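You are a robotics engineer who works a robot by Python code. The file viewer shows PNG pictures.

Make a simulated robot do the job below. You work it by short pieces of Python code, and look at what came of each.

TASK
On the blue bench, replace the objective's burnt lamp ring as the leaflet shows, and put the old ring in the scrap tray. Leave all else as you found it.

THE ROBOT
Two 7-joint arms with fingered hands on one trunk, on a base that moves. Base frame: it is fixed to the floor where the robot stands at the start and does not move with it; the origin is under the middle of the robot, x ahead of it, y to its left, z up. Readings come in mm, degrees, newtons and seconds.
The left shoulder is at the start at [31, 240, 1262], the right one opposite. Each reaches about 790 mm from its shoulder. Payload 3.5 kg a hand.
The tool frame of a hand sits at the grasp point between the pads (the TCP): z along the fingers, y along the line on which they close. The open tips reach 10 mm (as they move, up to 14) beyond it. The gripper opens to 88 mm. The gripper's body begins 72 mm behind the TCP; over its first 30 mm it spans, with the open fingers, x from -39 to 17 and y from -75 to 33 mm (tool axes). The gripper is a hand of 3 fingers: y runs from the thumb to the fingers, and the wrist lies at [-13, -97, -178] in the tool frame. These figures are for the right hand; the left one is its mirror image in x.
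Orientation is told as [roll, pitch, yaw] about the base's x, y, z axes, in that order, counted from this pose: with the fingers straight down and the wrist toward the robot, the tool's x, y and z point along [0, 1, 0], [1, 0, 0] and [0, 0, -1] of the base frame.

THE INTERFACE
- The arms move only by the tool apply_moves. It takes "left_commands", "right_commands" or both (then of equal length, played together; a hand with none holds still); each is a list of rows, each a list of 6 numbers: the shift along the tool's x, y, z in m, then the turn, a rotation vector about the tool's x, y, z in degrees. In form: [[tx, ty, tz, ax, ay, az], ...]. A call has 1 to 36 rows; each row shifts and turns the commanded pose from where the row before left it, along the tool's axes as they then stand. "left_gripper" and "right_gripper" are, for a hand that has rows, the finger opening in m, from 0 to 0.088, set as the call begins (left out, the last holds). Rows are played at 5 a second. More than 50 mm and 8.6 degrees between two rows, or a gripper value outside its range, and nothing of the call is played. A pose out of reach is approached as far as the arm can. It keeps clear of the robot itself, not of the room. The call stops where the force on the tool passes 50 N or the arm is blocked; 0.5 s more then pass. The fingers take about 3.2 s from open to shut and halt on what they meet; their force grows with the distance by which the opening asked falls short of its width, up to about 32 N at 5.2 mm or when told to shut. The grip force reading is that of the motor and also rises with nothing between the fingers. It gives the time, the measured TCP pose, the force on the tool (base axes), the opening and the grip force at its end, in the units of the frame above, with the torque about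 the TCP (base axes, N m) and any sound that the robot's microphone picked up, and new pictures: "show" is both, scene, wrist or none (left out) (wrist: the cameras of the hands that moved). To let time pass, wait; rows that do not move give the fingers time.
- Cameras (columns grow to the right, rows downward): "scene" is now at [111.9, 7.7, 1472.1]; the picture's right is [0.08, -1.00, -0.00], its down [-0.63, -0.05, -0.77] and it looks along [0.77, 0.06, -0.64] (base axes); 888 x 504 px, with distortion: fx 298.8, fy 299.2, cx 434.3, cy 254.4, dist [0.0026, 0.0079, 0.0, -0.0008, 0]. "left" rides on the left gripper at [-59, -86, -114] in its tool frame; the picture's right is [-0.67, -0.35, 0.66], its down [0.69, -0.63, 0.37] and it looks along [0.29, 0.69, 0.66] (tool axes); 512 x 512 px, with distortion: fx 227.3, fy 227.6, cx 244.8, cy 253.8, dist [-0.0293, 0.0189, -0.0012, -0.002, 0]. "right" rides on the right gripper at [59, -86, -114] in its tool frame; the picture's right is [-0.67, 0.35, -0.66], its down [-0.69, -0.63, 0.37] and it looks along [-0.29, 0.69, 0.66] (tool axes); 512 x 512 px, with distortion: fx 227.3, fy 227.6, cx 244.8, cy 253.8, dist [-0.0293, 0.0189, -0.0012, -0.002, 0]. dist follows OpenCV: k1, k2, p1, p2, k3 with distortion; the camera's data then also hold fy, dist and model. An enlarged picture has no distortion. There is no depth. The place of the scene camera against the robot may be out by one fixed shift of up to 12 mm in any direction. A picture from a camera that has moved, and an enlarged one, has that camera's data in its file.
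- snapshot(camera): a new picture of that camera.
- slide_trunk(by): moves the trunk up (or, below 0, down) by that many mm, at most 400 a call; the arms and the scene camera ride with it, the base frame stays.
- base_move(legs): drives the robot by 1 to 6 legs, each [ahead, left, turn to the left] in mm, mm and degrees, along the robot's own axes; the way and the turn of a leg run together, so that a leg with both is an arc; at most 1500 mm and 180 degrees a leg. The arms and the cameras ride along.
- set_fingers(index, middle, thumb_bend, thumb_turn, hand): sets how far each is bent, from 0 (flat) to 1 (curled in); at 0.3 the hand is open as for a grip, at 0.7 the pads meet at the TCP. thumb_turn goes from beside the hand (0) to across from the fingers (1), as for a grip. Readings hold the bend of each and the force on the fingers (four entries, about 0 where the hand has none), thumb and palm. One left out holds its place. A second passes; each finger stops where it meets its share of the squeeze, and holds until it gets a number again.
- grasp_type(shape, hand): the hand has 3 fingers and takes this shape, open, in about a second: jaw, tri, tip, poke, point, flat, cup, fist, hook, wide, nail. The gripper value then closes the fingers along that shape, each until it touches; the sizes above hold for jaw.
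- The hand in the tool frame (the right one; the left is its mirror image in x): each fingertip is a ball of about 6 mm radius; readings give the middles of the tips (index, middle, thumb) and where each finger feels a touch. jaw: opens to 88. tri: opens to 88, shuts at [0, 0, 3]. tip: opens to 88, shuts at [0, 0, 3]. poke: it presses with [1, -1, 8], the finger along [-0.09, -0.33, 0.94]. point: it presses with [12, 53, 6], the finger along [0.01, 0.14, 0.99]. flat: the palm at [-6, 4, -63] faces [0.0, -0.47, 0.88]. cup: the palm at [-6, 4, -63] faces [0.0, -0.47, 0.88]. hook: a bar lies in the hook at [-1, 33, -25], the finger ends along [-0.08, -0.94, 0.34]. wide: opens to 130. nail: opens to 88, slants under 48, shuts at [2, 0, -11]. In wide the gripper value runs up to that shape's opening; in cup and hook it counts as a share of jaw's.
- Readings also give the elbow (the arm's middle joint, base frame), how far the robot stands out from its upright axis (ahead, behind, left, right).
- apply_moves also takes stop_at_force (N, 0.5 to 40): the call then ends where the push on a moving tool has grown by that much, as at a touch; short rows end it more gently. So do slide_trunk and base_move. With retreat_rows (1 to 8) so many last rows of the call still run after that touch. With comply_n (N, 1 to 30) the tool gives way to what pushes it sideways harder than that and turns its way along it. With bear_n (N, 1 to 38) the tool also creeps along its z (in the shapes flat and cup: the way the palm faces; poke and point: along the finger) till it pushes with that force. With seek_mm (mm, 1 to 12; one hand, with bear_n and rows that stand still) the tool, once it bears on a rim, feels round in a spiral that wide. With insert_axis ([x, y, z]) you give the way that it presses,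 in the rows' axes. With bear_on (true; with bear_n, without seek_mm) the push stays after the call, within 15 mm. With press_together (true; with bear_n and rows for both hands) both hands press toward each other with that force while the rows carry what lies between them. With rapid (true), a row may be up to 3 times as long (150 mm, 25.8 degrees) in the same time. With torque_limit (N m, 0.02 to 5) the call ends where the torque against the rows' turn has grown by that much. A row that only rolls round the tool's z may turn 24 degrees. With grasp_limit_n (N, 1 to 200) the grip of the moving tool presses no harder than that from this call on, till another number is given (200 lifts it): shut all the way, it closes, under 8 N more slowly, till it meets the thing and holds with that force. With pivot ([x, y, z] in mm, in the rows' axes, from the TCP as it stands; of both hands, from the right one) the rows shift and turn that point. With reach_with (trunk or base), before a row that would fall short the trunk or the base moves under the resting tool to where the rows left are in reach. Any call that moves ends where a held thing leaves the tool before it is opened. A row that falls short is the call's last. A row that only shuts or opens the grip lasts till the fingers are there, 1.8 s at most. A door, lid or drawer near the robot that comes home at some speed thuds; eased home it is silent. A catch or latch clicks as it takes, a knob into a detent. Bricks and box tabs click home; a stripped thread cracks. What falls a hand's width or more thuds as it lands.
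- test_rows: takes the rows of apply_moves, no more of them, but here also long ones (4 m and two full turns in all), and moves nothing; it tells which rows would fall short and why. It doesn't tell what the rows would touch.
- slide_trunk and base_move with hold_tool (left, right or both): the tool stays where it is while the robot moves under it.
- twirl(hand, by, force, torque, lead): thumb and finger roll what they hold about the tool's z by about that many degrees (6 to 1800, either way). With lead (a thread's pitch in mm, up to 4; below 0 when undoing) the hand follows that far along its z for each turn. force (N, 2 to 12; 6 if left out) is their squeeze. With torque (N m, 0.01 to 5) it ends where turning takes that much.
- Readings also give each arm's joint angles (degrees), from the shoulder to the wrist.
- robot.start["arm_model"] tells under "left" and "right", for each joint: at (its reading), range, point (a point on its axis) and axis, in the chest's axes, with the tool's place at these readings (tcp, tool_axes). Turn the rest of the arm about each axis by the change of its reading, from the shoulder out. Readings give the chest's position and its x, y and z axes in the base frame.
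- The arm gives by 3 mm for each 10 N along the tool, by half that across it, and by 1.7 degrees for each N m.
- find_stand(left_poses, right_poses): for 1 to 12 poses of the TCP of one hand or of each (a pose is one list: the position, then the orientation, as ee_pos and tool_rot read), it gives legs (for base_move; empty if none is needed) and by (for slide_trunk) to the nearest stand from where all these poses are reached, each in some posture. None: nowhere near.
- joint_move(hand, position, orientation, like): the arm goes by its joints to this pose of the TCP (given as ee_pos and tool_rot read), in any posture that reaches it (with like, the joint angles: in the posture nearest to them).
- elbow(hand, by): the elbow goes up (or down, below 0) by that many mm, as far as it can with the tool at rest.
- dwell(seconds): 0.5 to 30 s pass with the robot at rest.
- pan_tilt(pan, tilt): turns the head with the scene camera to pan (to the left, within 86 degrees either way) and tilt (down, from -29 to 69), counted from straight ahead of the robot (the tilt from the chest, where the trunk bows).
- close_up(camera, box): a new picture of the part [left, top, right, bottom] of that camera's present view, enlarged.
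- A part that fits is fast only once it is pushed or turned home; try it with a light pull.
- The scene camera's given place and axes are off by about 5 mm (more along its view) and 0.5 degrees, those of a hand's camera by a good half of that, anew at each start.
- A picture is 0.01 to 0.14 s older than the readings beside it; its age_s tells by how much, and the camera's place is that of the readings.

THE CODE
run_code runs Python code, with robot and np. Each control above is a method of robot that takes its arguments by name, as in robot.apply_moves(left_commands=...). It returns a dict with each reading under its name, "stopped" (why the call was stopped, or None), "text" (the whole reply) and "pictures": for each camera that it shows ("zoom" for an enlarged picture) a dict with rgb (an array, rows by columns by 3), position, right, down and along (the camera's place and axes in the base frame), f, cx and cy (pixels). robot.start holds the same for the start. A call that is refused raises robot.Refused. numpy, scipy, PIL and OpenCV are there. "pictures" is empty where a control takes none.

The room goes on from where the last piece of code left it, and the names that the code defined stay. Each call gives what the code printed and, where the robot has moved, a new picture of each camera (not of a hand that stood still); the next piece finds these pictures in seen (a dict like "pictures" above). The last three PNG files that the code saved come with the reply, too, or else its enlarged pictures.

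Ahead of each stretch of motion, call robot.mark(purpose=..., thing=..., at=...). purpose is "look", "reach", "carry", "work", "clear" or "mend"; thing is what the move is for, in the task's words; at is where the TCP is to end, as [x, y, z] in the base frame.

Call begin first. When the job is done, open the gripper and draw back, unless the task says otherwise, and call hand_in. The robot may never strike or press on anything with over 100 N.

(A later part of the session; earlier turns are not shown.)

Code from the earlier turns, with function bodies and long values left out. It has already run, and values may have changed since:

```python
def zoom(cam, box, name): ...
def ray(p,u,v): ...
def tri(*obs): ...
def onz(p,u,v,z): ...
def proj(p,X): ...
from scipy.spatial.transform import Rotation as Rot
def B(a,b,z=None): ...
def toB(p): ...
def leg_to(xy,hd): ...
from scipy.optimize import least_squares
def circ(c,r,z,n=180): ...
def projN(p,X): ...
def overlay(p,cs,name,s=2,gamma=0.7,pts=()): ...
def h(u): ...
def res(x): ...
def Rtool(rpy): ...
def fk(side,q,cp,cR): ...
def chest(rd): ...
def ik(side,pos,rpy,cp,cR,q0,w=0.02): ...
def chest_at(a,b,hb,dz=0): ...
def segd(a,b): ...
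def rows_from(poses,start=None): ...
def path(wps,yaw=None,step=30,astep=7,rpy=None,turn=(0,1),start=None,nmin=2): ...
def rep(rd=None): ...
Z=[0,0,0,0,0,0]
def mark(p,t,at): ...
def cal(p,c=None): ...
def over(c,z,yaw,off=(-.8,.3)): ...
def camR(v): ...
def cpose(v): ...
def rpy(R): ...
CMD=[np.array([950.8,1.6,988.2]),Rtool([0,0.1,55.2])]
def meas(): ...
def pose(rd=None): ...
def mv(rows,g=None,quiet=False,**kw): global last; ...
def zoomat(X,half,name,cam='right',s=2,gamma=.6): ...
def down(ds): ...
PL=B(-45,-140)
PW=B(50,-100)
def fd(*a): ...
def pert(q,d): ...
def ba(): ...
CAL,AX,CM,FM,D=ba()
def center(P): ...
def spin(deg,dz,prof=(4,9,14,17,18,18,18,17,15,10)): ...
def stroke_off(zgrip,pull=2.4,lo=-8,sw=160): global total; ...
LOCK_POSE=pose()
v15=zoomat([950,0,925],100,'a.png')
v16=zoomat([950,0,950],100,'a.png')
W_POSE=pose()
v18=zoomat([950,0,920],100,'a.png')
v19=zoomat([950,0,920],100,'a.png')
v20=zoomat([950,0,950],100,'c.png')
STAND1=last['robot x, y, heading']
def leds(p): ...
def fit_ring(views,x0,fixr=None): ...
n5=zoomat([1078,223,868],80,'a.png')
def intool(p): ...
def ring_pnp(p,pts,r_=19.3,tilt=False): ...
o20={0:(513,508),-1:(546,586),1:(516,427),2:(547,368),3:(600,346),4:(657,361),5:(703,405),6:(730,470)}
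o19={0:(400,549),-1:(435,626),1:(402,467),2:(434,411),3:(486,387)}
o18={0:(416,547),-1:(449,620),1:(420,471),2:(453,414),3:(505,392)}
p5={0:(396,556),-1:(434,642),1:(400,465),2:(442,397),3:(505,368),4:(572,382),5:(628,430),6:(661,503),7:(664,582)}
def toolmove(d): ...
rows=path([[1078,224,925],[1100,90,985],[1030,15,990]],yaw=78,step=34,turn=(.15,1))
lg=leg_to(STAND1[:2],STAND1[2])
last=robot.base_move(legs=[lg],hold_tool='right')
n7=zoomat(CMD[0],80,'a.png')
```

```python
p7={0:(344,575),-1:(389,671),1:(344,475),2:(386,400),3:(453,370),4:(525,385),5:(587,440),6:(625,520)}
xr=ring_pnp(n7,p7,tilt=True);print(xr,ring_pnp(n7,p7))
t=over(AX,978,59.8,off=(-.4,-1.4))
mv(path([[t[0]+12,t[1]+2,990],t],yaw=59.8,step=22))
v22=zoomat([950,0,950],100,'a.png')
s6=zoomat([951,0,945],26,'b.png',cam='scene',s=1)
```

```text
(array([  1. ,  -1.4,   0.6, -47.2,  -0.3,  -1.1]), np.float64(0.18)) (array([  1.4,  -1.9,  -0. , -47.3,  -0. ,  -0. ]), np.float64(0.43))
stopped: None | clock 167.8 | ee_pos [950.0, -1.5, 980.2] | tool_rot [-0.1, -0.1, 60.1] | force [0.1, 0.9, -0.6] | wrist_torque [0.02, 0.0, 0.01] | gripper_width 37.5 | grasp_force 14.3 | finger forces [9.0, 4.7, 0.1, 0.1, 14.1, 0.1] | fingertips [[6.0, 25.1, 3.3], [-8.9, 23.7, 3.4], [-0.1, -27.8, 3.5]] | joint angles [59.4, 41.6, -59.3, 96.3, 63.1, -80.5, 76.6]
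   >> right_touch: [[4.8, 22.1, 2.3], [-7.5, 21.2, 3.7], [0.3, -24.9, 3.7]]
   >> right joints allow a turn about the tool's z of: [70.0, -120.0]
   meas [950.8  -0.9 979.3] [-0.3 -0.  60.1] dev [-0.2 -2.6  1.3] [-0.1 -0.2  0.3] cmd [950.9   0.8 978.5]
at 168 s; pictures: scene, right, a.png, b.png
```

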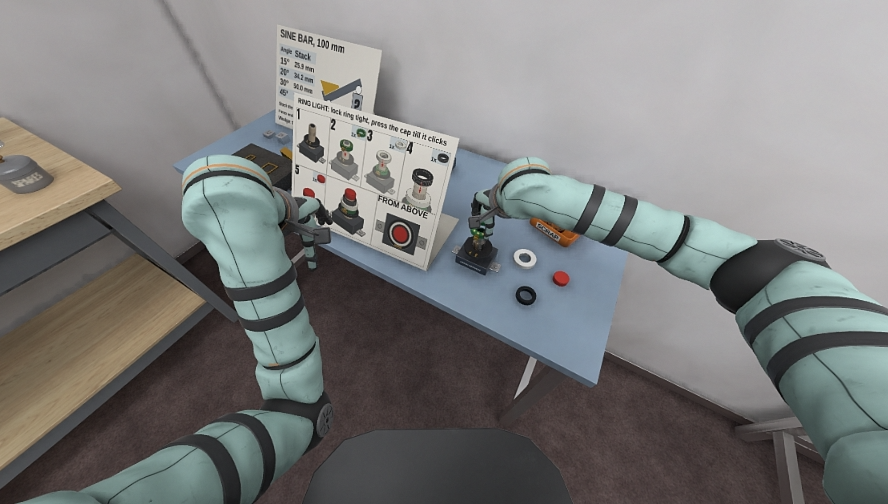

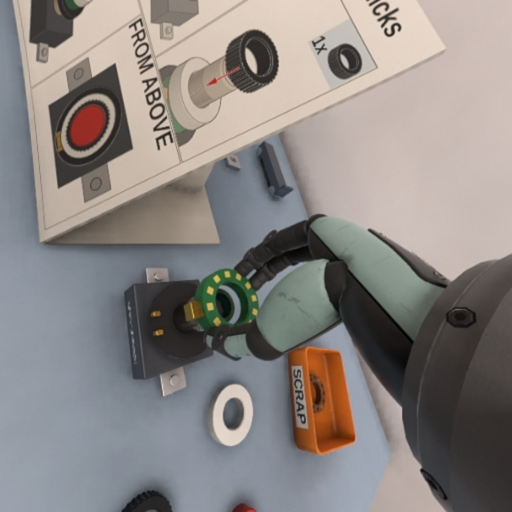

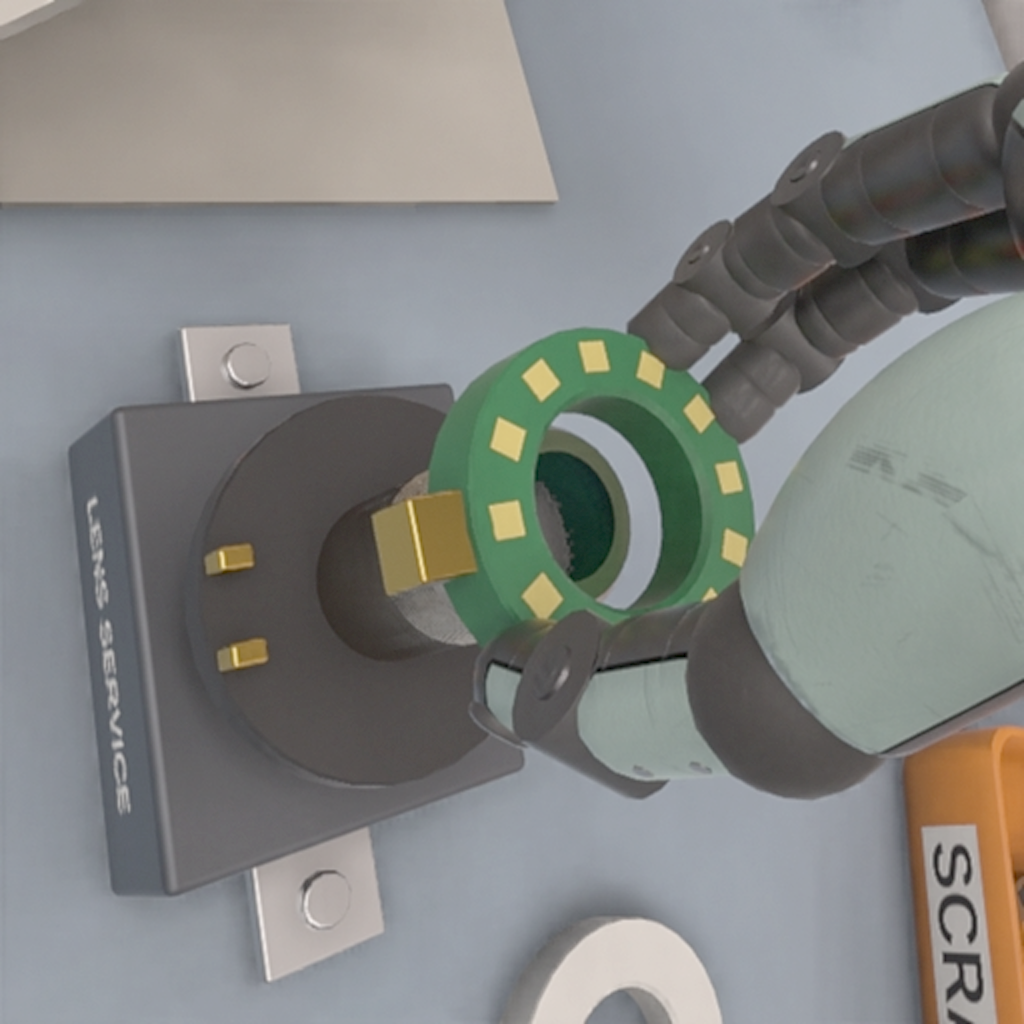

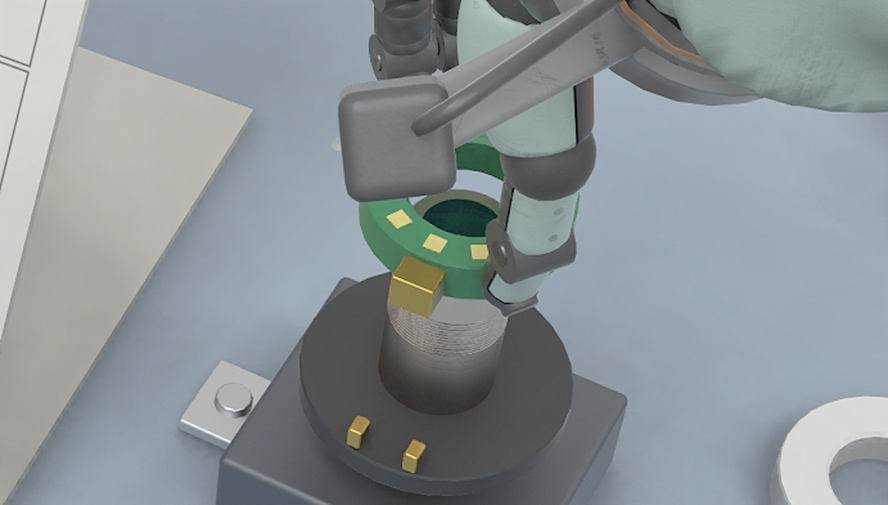

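```python
def locate(p,d):
    q=cal(p)
    def res(x):
        Q=pert(q,x);return np.r_[np.ravel([(proj(Q,FM[n])-h(u))/.6 for n,u in d.items()]),x/[1.5,1.5,1.5,.12,.12,.12]]
    s=least_squares(res,np.zeros(6),loss='soft_l1');return pert(q,s.x)['tool']
f22=fd((326,898),(248,365),(269,982),(384,928),(182,327),(290,324),(171,896),(115,408),(113,892),(68,449),(557,202))
f20=fd((326,890),(246,355),(269,974),(385,919),(179,318),(288,314),(170,888),(112,401),(112,884),(66,441),(554,189))
f19=fd((374,943),(254,305),None,(438,978),(177,261),(296,264),(216,944),(124,339),(128,939),(55,399),(568,144))
f18=fd((403,921),(295,309),(340,1019),(466,955),(220,266),(337,266),(243,920),(161,346),(163,917),(99,399),(612,145))
p22={0:(507,520),-1:(542,597),1:(507,439),2:(541,380),3:(594,356),4:(651,369),5:(699,413),6:(728,477)}
def ringworld(v,f_,o,tilt):
    p,R=locate(v,f_);x,e=ring_pnp(v,o,tilt=tilt);a=np.radians(x[3]);d=R@[np.cos(a),np.sin(a),0]
    print('tool',p,rpy(R),'ring',p+R@x[:3],'lug',(np.degrees(np.arctan2(d[1],d[0]))%360).round(2),'intool',x)
    return p,R,x
for v,f_,o,tl in((v18,f18,o18,False),(v19,f19,o19,False),(v20,f20,o20,True),(v22,f22,p22,True)):pp,RR,xx=ringworld(v,f_,o,tl)
```

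```text
tool [951.7   1.  935.5] [-0.2 -0.1 59.8] ring [950.9   0.7 922.2] lug 196.33 intool [  0.5  -0.6  13.3 -46.6   0.    0. ]
tool [950.5   1.2 922. ] [-0.2 -0.1 59.7] ring [950.7   0.5 922.4] lug 196.16 intool [ -0.4  -0.5  -0.4 -46.5   0.    0. ]
tool [950.    0.9 978.7] [-0.2  0.  59.8] ring [949.5  -0.5 978.6] lug 195.99 intool [ -0.3  -1.4   0.2 -46.2   0.    1.5]
tool [950.5  -0.2 979. ] [-0.3 -0.1 60. ] ring [948.9  -0.9 978.4] lug 197.18 intool [  1.   -1.3   0.7 -47.2  -0.3   0.3]
at 168 s; pictures: none, as the robot has not moved
```

```python
CMD[:]=[pp,RR]
t=pp+[1.7,1.2,0];Rg=Rtool([-.1,0,59.2])
zs_=[977,974.5,972,969.5,966.5,963,958.5,953.5,948.5,943.5,939,935,932]
poses=[(np.r_[(pp+(t-pp)*min(1,(i+1)/1.5))[:2],z],Rg) for i,z in enumerate(zs_)]
mv(rows_from(poses),stop_at_force=6)
v23=zoomat([945,-2,920],100,'a.png')
s7=zoomat([945,0,925],24,'b.png',cam='scene',s=1)
```

```text
stopped: None | clock 170.9 | ee_pos [952.3, 2.4, 931.9] | tool_rot [-0.1, 0.0, 59.2] | force [0.1, -0.1, -1.1] | wrist_torque [-0.01, 0.03, 0.02] | gripper_width 37.5 | grasp_force 13.5 | finger forces [9.1, 4.9, 0.1, 0.0, 14.1, 0.0] | fingertips [[6.0, 25.1, 3.3], [-8.9, 23.7, 3.4], [-0.1, -27.8, 3.5]] | joint angles [55.6, 38.4, -60.9, 91.2, 56.3, -74.9, 75.0]
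   >> right_touch: [[5.4, 21.5, 2.6], [-7.8, 21.0, 4.1], [-0.4, -25.3, 3.2]]
   >> right joints allow a turn about the tool's z of: [110.0, -100.0]
   meas [952.5   2.9 930.8] [-0.2  0.  59.3] dev [ 0.3  2.  -1.2] [-0.1 -0.1  0.1] cmd [952.3   1.6 931.6]
at 171 s; pictures: scene, right, a.png, b.png
```

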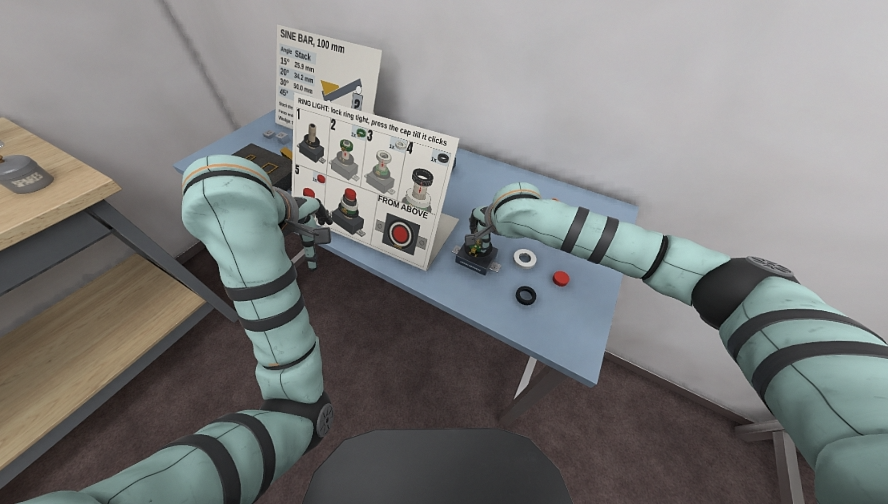

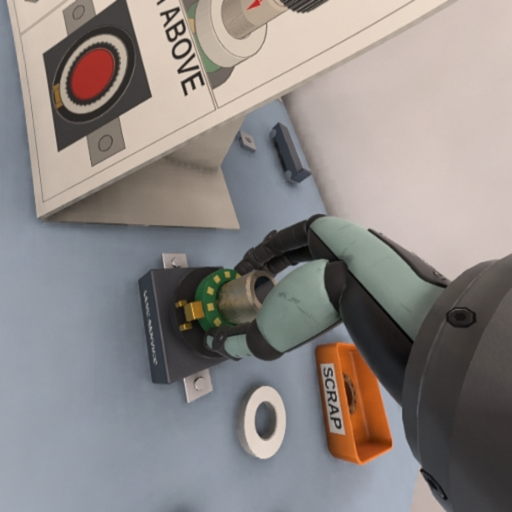

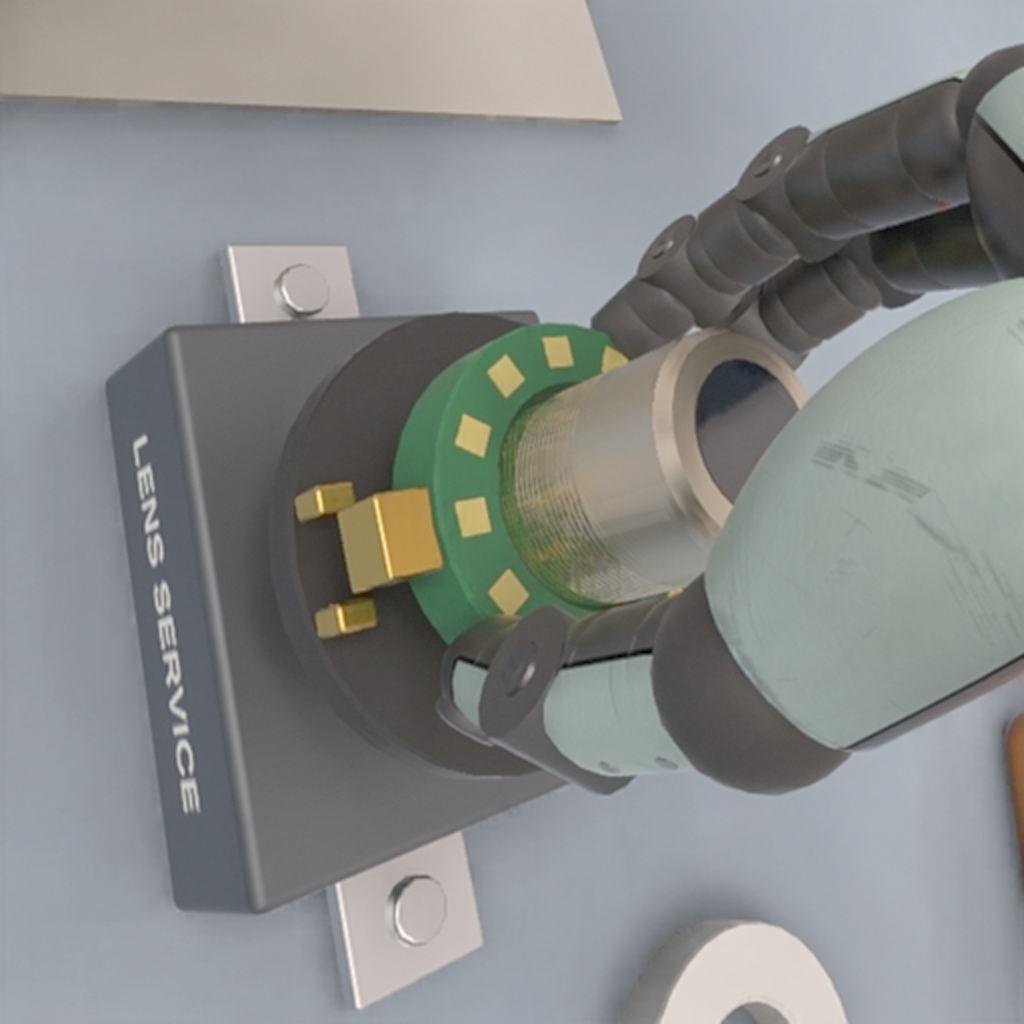

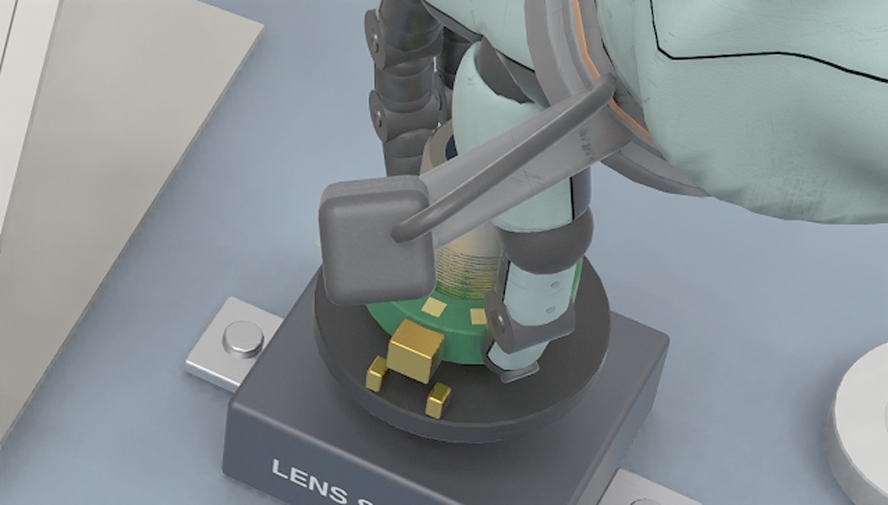

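```python
f23=fd((419,909),(305,288),(358,1009),(484,942),(227,245),(346,247),(259,913),(165,328),(177,909),(105,383),(621,122))
p23={0:(473,516),-1:(509,592),1:(473,436),2:(506,376),3:(558,352)}
pp,RR,xx=ringworld(v23,f23,p23,False)
mv(down([2,2,2]+[1.5]*6),stop_at_force=5)
v24=zoomat([945,-2,920],100,'a.png')
s7=zoomat([945,0,925],24,'b.png',cam='scene',s=1)
```

```text
tool [952.3   1.7 931.8] [-0.2  0.  59.2] ring [951.4   1.2 930.6] lug 196.78 intool [  0.5  -0.8   1.2 -47.6  -0.   -0. ]
stopped: stopped in row 9 (right hand): the force on the tool changed by as much as was asked; the commanded pose now lies on the row's line, as far along as the tool got | clock 173.2 | ee_pos [952.8, 3.2, 921.9] | tool_rot [-0.2, 0.0, 59.2] | force [-0.1, 0.6, 1.6] | wrist_torque [-0.01, -0.03, 0.02] | gripper_width 38.2 | grasp_force 14.2 | finger forces [9.4, 4.9, 0.0, 0.1, 14.0, 0.0] | fingertips [[5.7, 25.1, 3.4], [-8.9, 23.7, 3.4], [0.4, -29.6, 4.1]] | joint angles [54.8, 37.8, -61.2, 90.1, 54.9, -73.6, 74.5]
   >> right_touch: [[4.7, 21.5, 2.8], [-7.5, 20.1, 3.5], [0.7, -25.1, 3.2]]
   >> right joints allow a turn about the tool's z of: [110.0, -100.0]
   >> stopped in row 9 (right hand): the force on the tool changed by as much as was asked; the commanded pose now lies on the row's line, as far along as the tool got
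   meas [952.3   0.2 920.8] [-0.1 -0.  59.2] dev [-0.  -1.4  4.2] [ 0.  -0.  -0.1] cmd [952.3   0.2 920.8]
at 173 s; pictures: scene, right, a.png, b.png
```

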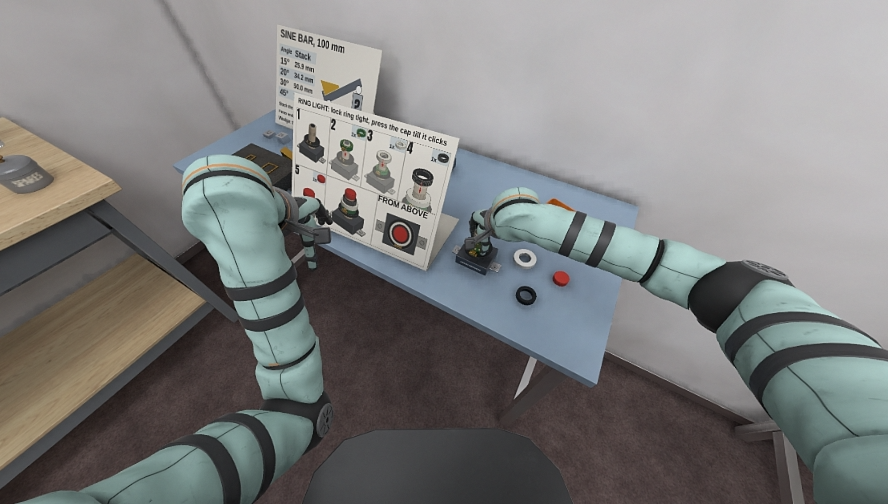

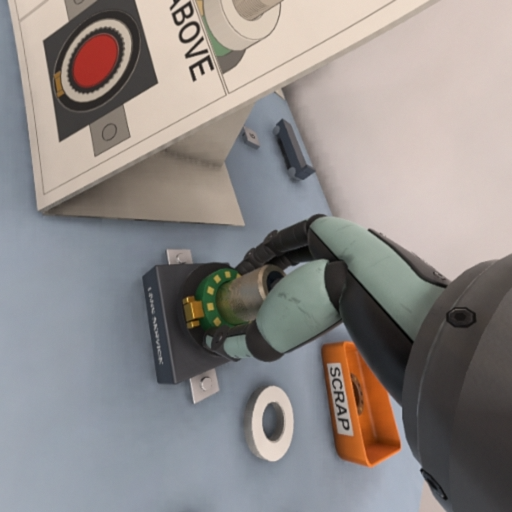

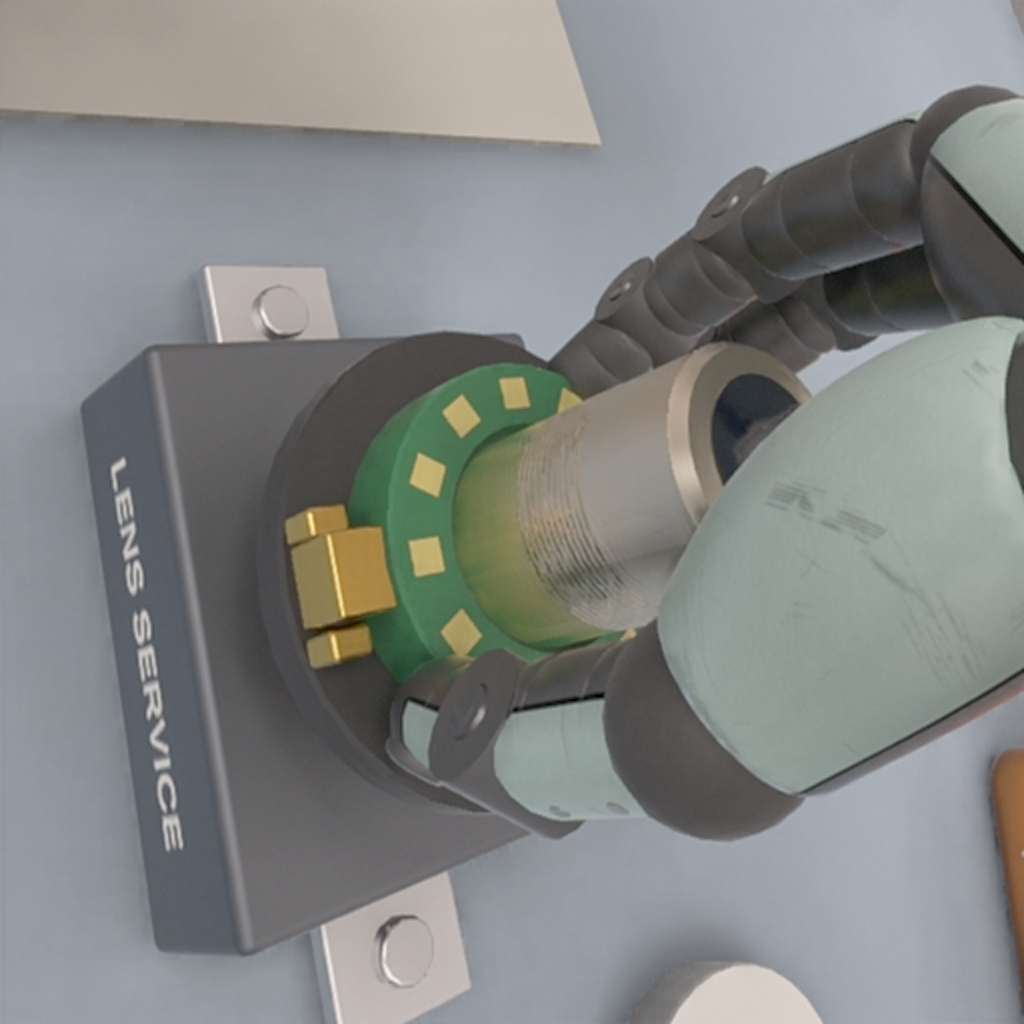

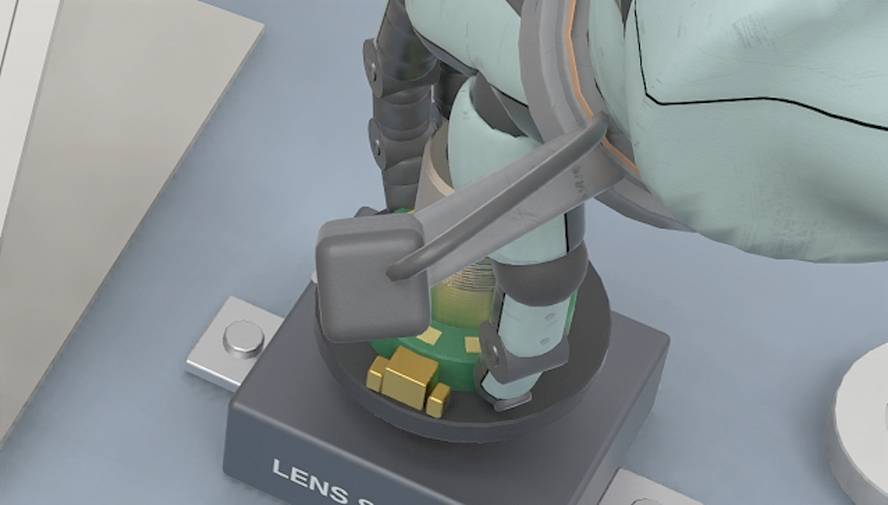

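```python
CMD[0]=np.array([952.3,1.6,921.3])
mark('clear','new lamp ring',[952,2,985])
mv([Z],g=56,quiet=True)
t=W_POSE[0]+[-.1,.2,.8]
mark('reach','white diffuser ring',t)
mv(path([[952,1.6,965],[952,1.6,998],[1000,-50,998],[t[0],t[1],955],[t[0],t[1],893]],yaw=68,step=32,turn=(.25,.9)),g=68)
w2=zoomat([*PW,868],80,'a.png')
s8=zoomat([948,0,925],24,'b.png',cam='scene',s=1)
l8=zoom('left',[425,5,512,125],'c.png')
```

```text
stopped: None | clock 176.9 | ee_pos [1030.8, -82.8, 892.6] | tool_rot [0.3, 0.3, 67.6] | force [0.2, 0.4, 0.1] | wrist_torque [0.02, 0.0, 0.03] | gripper_width 68.9 | grasp_force 0.1 | finger forces [0.0, 0.0, 0.0, 0.0, 0.0, 0.1] | fingertips [[5.2, 39.1, 3.2], [-8.8, 39.9, 4.0], [-0.2, -40.9, 3.1]] | joint angles [44.6, 51.5, -55.5, 90.0, 61.6, -54.7, 45.0]
   >> right joints allow a turn about the tool's z of: [130.0, -90.0]
   meas [1030.7  -82.8  891.9] [ 0.3  0.2 67.7] dev [-0.9 -0.4 -1.1] [-0.1  0.3 -0.3] cmd [1031.2  -82.6  892.6]
at 177 s; pictures: scene, right, a.png, b.png, c.png
```

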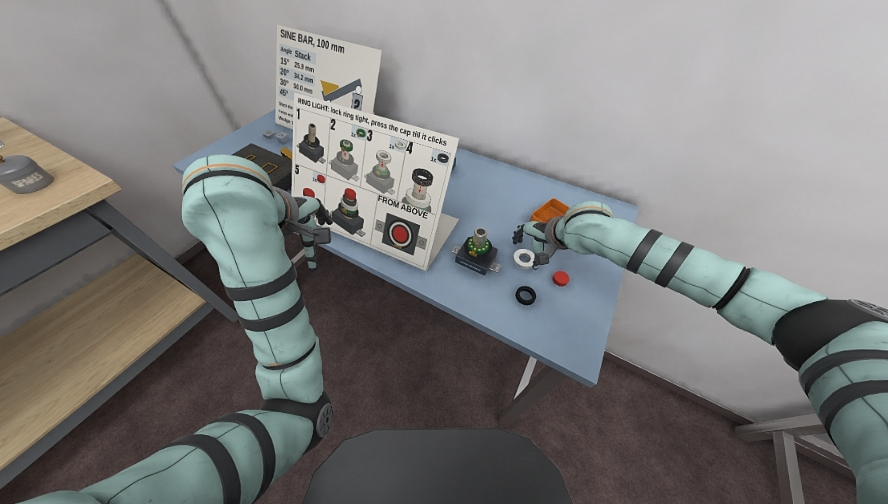

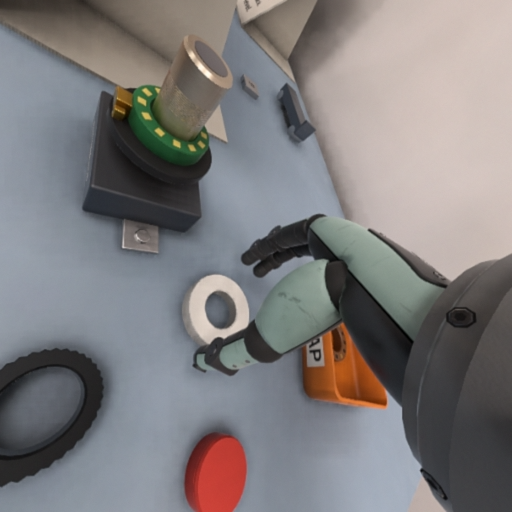

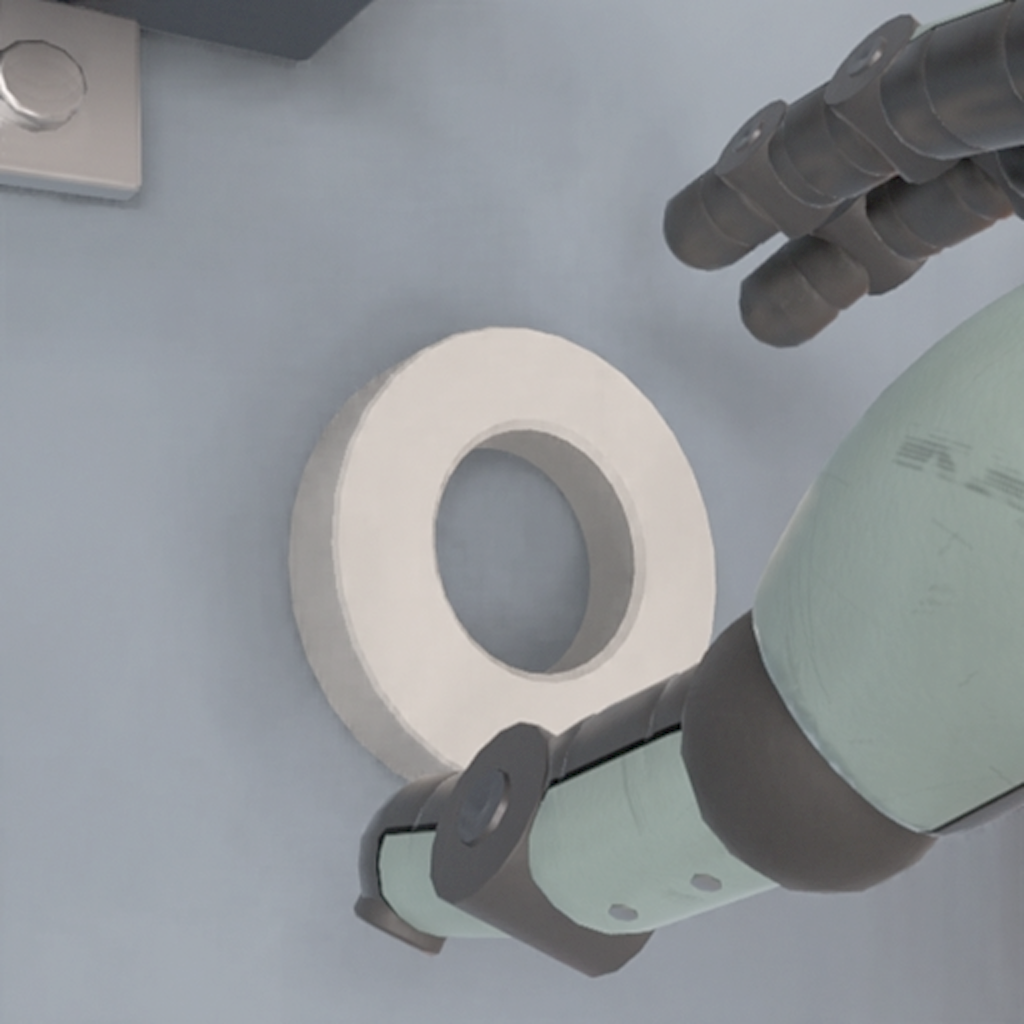

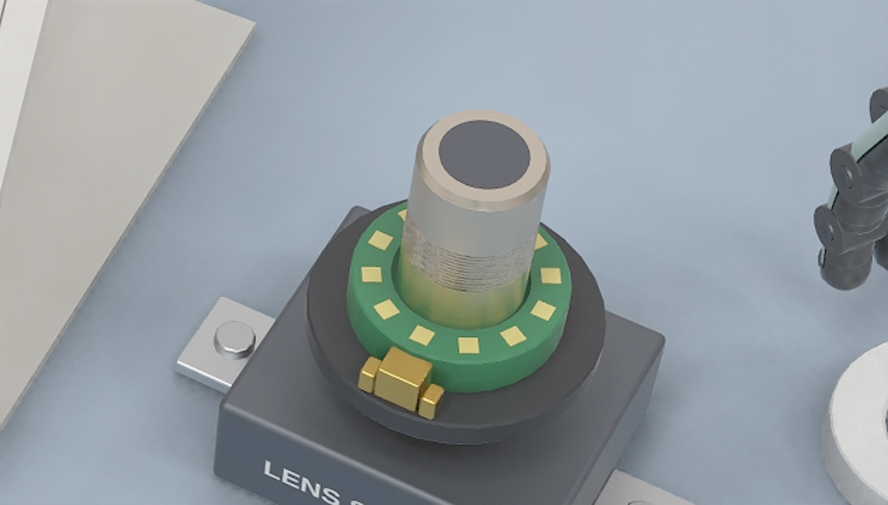

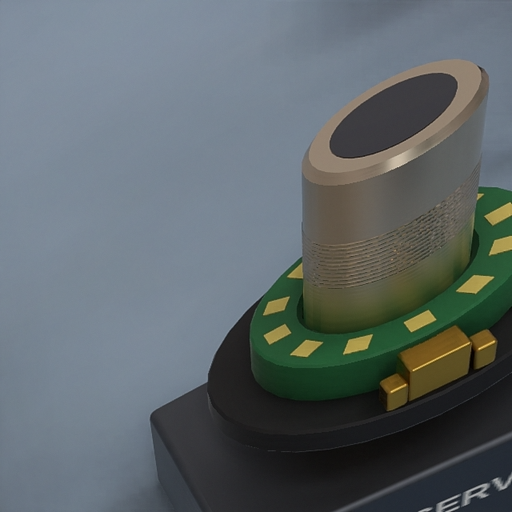

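```python
def circ_pnp(p,top,bot,r_,H,tilt=False):
    q=intool(p)
    def res(x):
        n=Rot.from_rotvec([x[3],x[4],0],degrees=True).apply([0,0,1]);o=[]
        for pts,dz in((top,0),(bot,H)):
            c=x[:3]+n*dz
            for u in pts:
                a,d=ray(q,*h(u));X=a+d*((c-a)@n)/(d@n);o.append(np.linalg.norm(X-c)-r_)
        return o+list(x[3:]*(.02 if tilt else 100))
    s=least_squares(res,np.zeros(5));print(s.x,np.std(s.fun).round(2));return s.x
x16=circ_pnp(v16,[(480,480),(495,560),(525,620),(492,400),(540,332),(610,305),(775,430),(789,470)],[(439,500),(450,580),(480,640),(448,430)],26.7,9.8,True)
xw=circ_pnp(w2,[(333,540),(350,640),(400,725),(348,450),(410,360),(500,327),(590,354),(670,430),(715,550),(712,630)],[(289,570),(303,650),(350,738),(400,778),(297,500)],26.7,9.8)
d=xw[:3]-[-.5,-.3,-.5];print(d)
assert np.hypot(*d[:2])<4 and abs(d[2]-21)<3
mv(path([toolmove([d[0],d[1],9]),toolmove(d)],yaw=68,step=5),g=63,stop_at_force=3)
mv([Z],g=0,grasp_limit_n=14)
mark('carry','white diffuser ring',[950.5,.7,932])
t=over(AX+[.1,.2],978,68,off=(-.3,-.6))
mv(path([[*CMD[0][:2],950],[1000,-50,992],[t[0]+4,t[1]-4,990],t],yaw=68,step=30))
v25=zoomat([950,0,950],100,'a.png')
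```

```text
[-1.3 -1.2 -1.9  1.1 -0.5] 0.12
[-2.9 -0.  19.9  0.  -0. ] 0.13
[-2.4  0.3 20.4]
stopped: None | clock 178.6 | ee_pos [1032.6, -83.7, 873.2] | tool_rot [0.4, 0.2, 68.1] | force [0.3, -0.8, 0.3] | wrist_torque [0.01, -0.03, 0.01] | gripper_width 64.5 | grasp_force 0.0 | finger forces [0.1, 0.1, 0.0, 0.0, 0.0, 0.1] | fingertips [[5.2, 37.9, 4.3], [-9.2, 38.8, 2.9], [0.2, -36.8, 3.4]] | joint angles [43.5, 50.0, -56.0, 86.9, 60.4, -51.6, 42.2]
   >> right joints allow a turn about the tool's z of: [130.0, -90.0]
   meas [1031.7  -82.9  873.1] [ 0.4  0.3 68.1] dev [-1.8  0.4  0.9] [-0.1  0.5  0.1] cmd [1032.9  -83.2  872.5]
stopped: None | clock 180.3 | ee_pos [1032.5, -83.8, 873.2] | tool_rot [0.4, 0.2, 68.1] | force [-0.1, 0.2, 0.6] | wrist_torque [-0.03, -0.01, 0.0] | gripper_width 45.3 | grasp_force 14.0 | finger forces [7.8, 5.2, 0.1, 0.0, 13.3, 0.1] | fingertips [[4.4, 28.1, 3.0], [-10.1, 27.7, 3.1], [0.4, -30.9, 3.7]] | joint angles [43.5, 50.0, -56.0, 86.9, 60.4, -51.6, 42.3]
   >> right_mean force: [0.16, -0.02, 0.0]
   >> right_touch: [[3.6, 24.2, 2.9], [-8.6, 25.8, 2.8], [0.1, -26.6, 2.9]]
   >> right joints allow a turn about the tool's z of: [130.0, -90.0]
   meas [1031.6  -82.9  873. ] [ 0.4  0.3 68.1] dev [-1.2  0.2  0.5] [-0.1  0.3  0.1] cmd [1032.5  -83.1  872.7]
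stopped: None | clock 182.6 | ee_pos [950.5, 2.0, 976.6] | tool_rot [-0.1, 0.0, 68.0] | force [-0.4, 0.1, -0.6] | wrist_torque [0.04, -0.01, 0.02] | gripper_width 45.2 | grasp_force 13.6 | finger forces [7.6, 5.1, 0.1, 0.0, 13.0, 0.1] | fingertips [[4.4, 28.1, 3.0], [-10.1, 27.7, 3.1], [0.4, -30.9, 3.7]] | joint angles [58.4, 42.3, -58.2, 94.9, 65.2, -74.3, 64.1]
   >> right_touch: [[4.9, 24.1, 2.8], [-9.3, 23.7, 2.8], [-0.1, -26.8, 3.1]]
   >> right joints allow a turn about the tool's z of: [80.0, -110.0]
   meas [948.5   1.  976.2] [-0.2 -0.  68.1] dev [-2.2 -0.2 -1.8] [-0.1 -0.2  0.1] cmd [949.9   1.1 977.4]
at 183 s; pictures: scene, right, a.png
```

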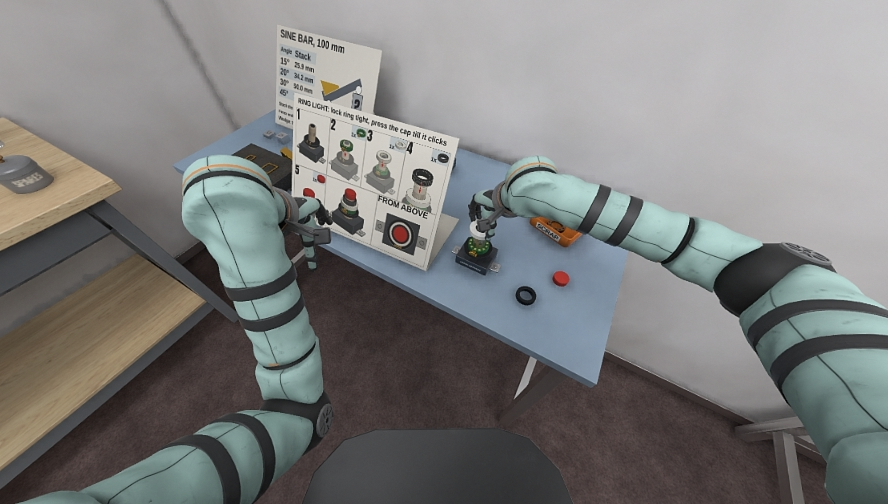

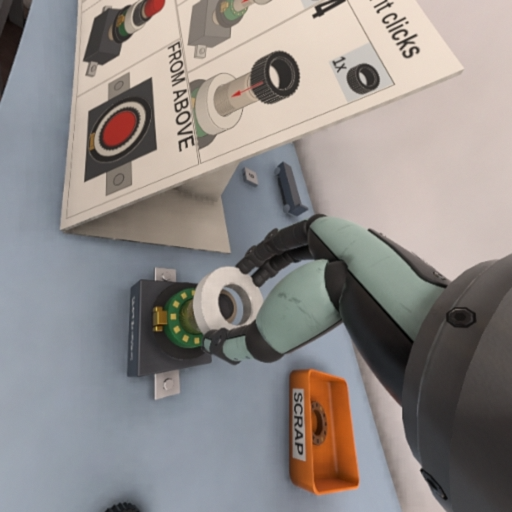

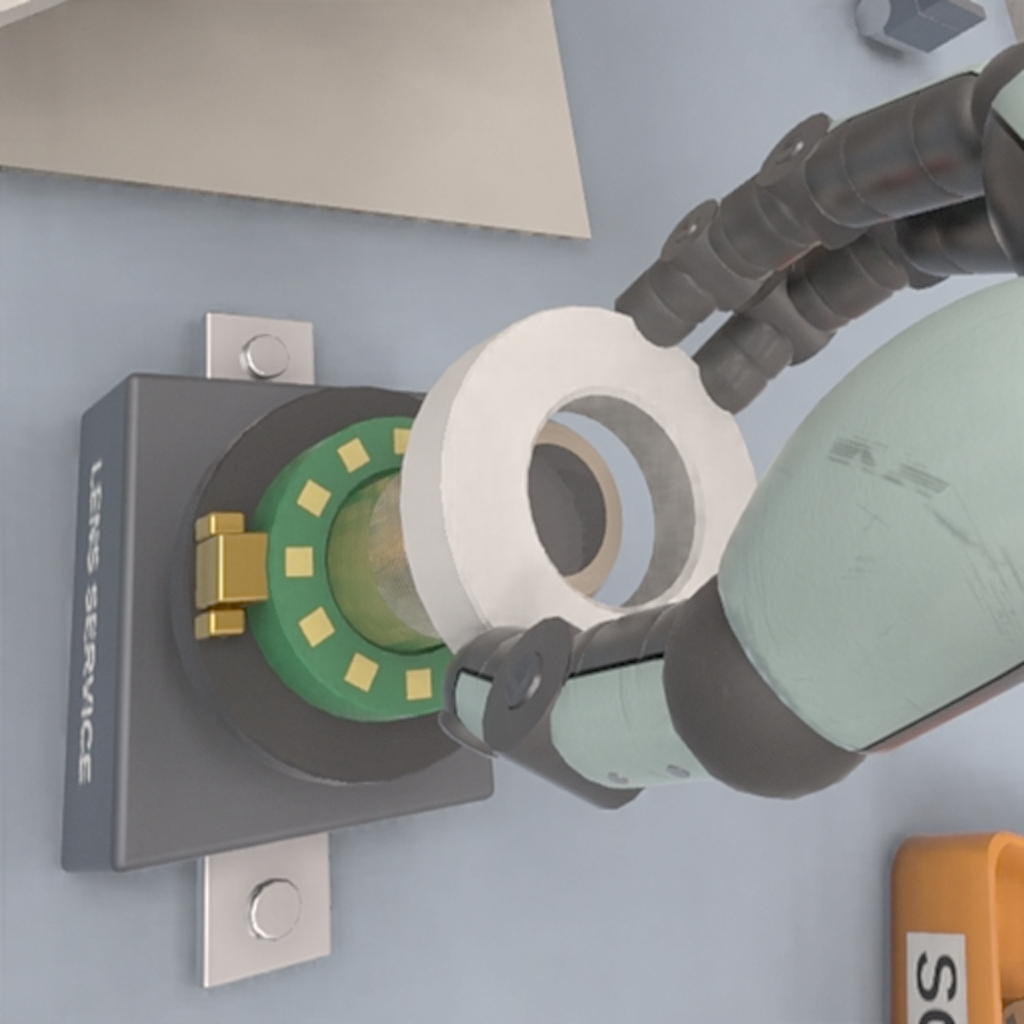

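```python
f25=fd((276,908),(266,355),(207,987),(331,952),(208,313),(313,322),(122,869),(130,375),(63,868),(82,414),(591,238))
f16=fd((279,906),(303,357),(205,980),(333,954),(247,314),(351,329),(128,850),(166,365),(71,850),(119,404),(632,264))
p_,R_=locate(v16,f16);print('ref',p_,p_+R_@x16[:3])
pp,RR=locate(v25,f25)
top=[(441,485),(455,560),(487,622),(453,405),(503,332),(578,306),(742,435),(754,470)];bot=[(401,500),(412,580),(443,642),(410,435)]
for tl in(False,True):
    x=circ_pnp(v25,top,bot,26.7,9.8,tl);print(pp,rpy(RR),pp+RR@x[:3])
```

```text
ref [951.3  -0.6 978.1] [952.1  -2.2 980. ]
[-1.  -1.7  0.   0.  -0. ] 0.14
[950.5   1.  975.8] [-0.2  0.  68. ] [950.8  -1.  975.8]
[-0.9 -2.  -0.4  1.1 -1. ] 0.11
[950.5   1.  975.8] [-0.2  0.  68. ] [950.6  -1.2 976.2]
at 183 s; pictures: none, as the robot has not moved
```

```python
f15=fd((308,950),None,None,(366,1008),(248,272),(358,295),(150,886),(178,316),(72,886),(112,370),None)
p_,R_=locate(v15,f15);x15=circ_pnp(v15,[(377,500),(392,585),(420,650),(385,430),(430,358),(500,332)],[(335,520),(345,600),(380,668),(345,452)],26.7,9.8);ref=p_+R_@x15[:3];print('ref',ref)
d=(ref[:2]+AX)/2-[950.7,-1.1];print(d);assert np.hypot(*d)<2.5
def slide_on(pp,RR,d,zs_,yaw,**kw):
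    CMD[:]=[pp,RR];Rg=Rtool([0,0,yaw])
    poses=[(np.r_[pp[:2]+d*min(1,(i+1)/1.2),z],Rg) for i,z in enumerate(zs_)]
    return mv(rows_from(poses),**kw)
slide_on(pp,RR,d,[974.5,972.5,970,967.5,964,960,955,950,945,941,938,936,934.5,933,931.5,930,928.5],68,stop_at_force=5)
v26=zoomat([945,-2,925],100,'a.png')
l9=zoom('left',[425,5,512,125],'c.png')
```

```text
[-1.1  0.2 -0.4  0.   0. ] 0.16
ref [950.8   0.3 932.8]
[0.  1.4]
stopped: stopped in row 17 (right hand): the force on the tool changed by as much as was asked; the commanded pose now lies on the row's line, as far along as the tool got | clock 186.7 | ee_pos [950.3, 2.8, 933.6] | tool_rot [-0.1, 0.0, 68.0] | force [-1.1, 0.4, 1.7] | wrist_torque [-0.03, 0.0, -0.02] | gripper_width 44.5 | grasp_force 13.7 | finger forces [8.2, 5.5, 0.1, 0.1, 13.9, 0.0] | fingertips [[5.7, 27.1, 3.0], [-8.9, 26.9, 3.2], [0.4, -30.9, 3.7]] | joint angles [55.0, 39.4, -59.6, 90.4, 59.4, -68.9, 61.7]
   >> right_touch: [[3.8, 24.0, 3.3], [-7.1, 22.9, 3.2], [-0.3, -28.2, 2.9]]
   >> right joints allow a turn about the tool's z of: [120.0, -100.0]
   >> stopped in row 17 (right hand): the force on the tool changed by as much as was asked; the commanded pose now lies on the row's line, as far along as the tool got
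   meas [950.9   2.5 932.7] [-0.2  0.  68.1] dev [0.4 0.2 4.2] [-0.1 -0.1  0.1] cmd [950.9   2.5 932.7]
at 187 s; pictures: scene, right, a.png, c.png
```

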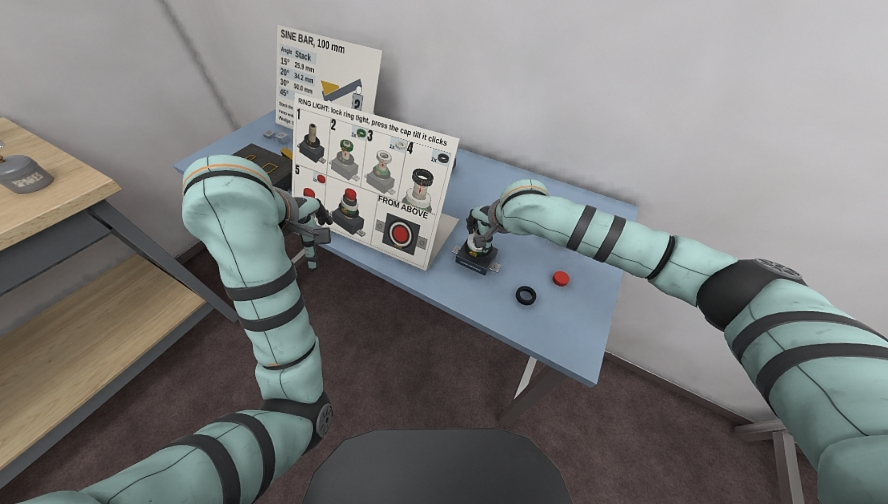

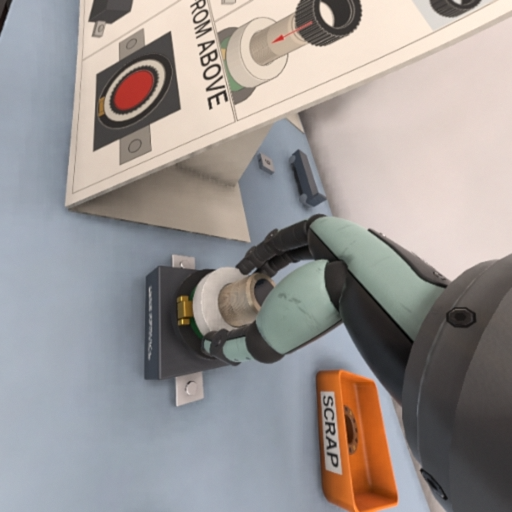

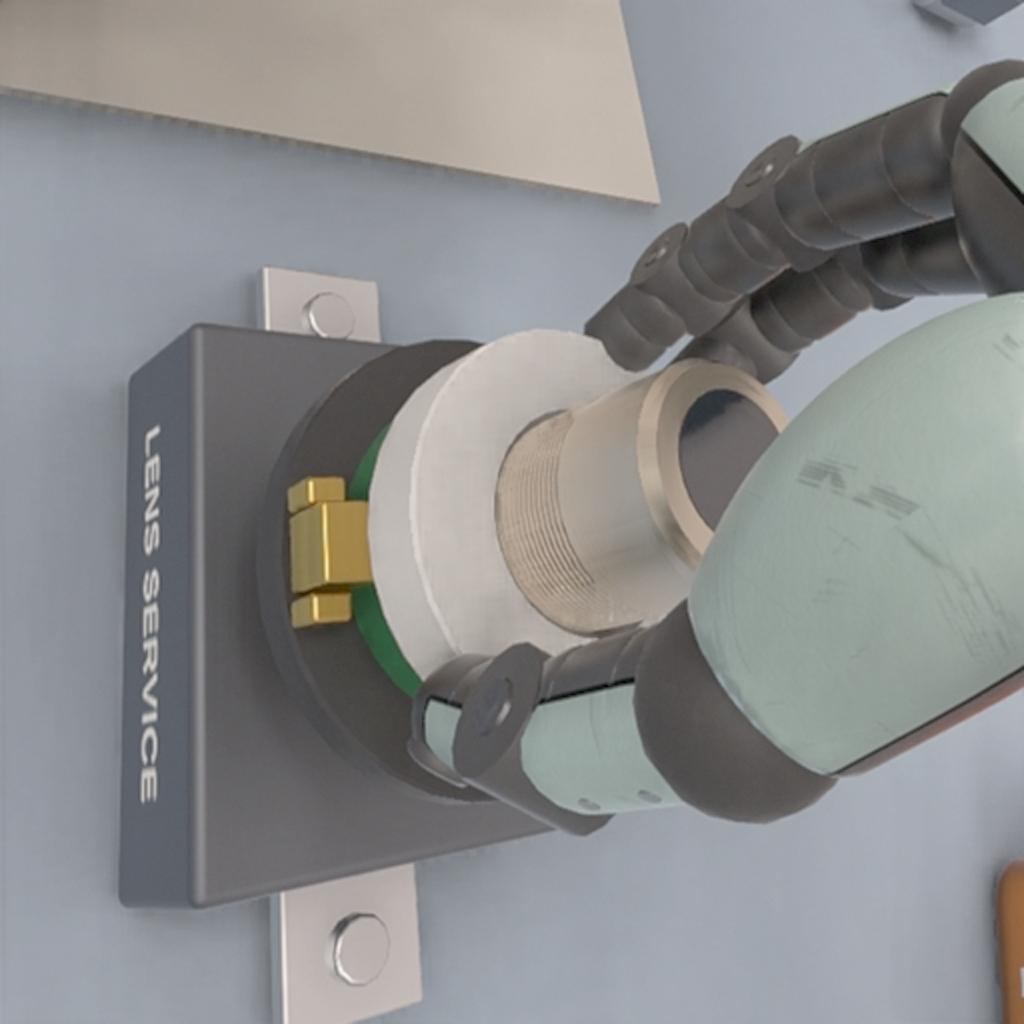

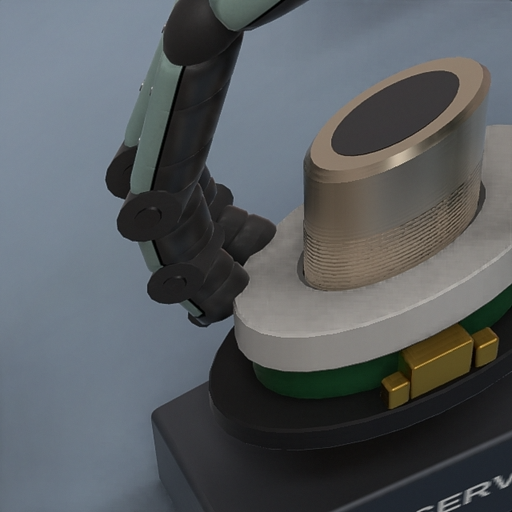

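```python
mark('clear','white diffuser ring',[951,2,985])
mv([Z],g=62,quiet=True)
t=LOCK_POSE[0]+[1.2,-1.2,1]
mark('reach','lock ring',t)
mv(path([[951,2.3,968],[951,2.3,1000],[951,-85,998],[t[0],t[1],955],[t[0],t[1],892]],yaw=105,step=34,turn=(.2,.92)),g=60)
k1=zoomat([*PL,868],80,'a.png')
s9=zoomat([948,0,925],24,'b.png',cam='scene',s=1)
```

```text
stopped: None | clock 190.4 | ee_pos [952.5, -147.9, 893.9] | tool_rot [0.0, -0.4, 104.7] | force [0.1, -0.3, 1.3] | wrist_torque [-0.02, 0.01, -0.01] | gripper_width 60.4 | grasp_force 0.0 | finger forces [0.1, 0.0, 0.0, 0.1, 0.0, 0.0] | fingertips [[5.4, 35.8, 3.0], [-8.8, 35.8, 2.8], [0.1, -35.6, 2.1]] | joint angles [37.8, 61.7, -55.6, 103.4, 87.8, -47.3, -4.5]
   >> right joints allow a turn about the tool's z of: [150.0, -230.0]
   meas [ 952.1 -147.7  892.7] [  0.1  -0.5 104.9] dev [-0.8 -0.9  0.7] [ 0.5  0.2 -0.1] cmd [ 952.6 -147.1  892.3]
at 190 s; pictures: scene, right, a.png, b.png
```

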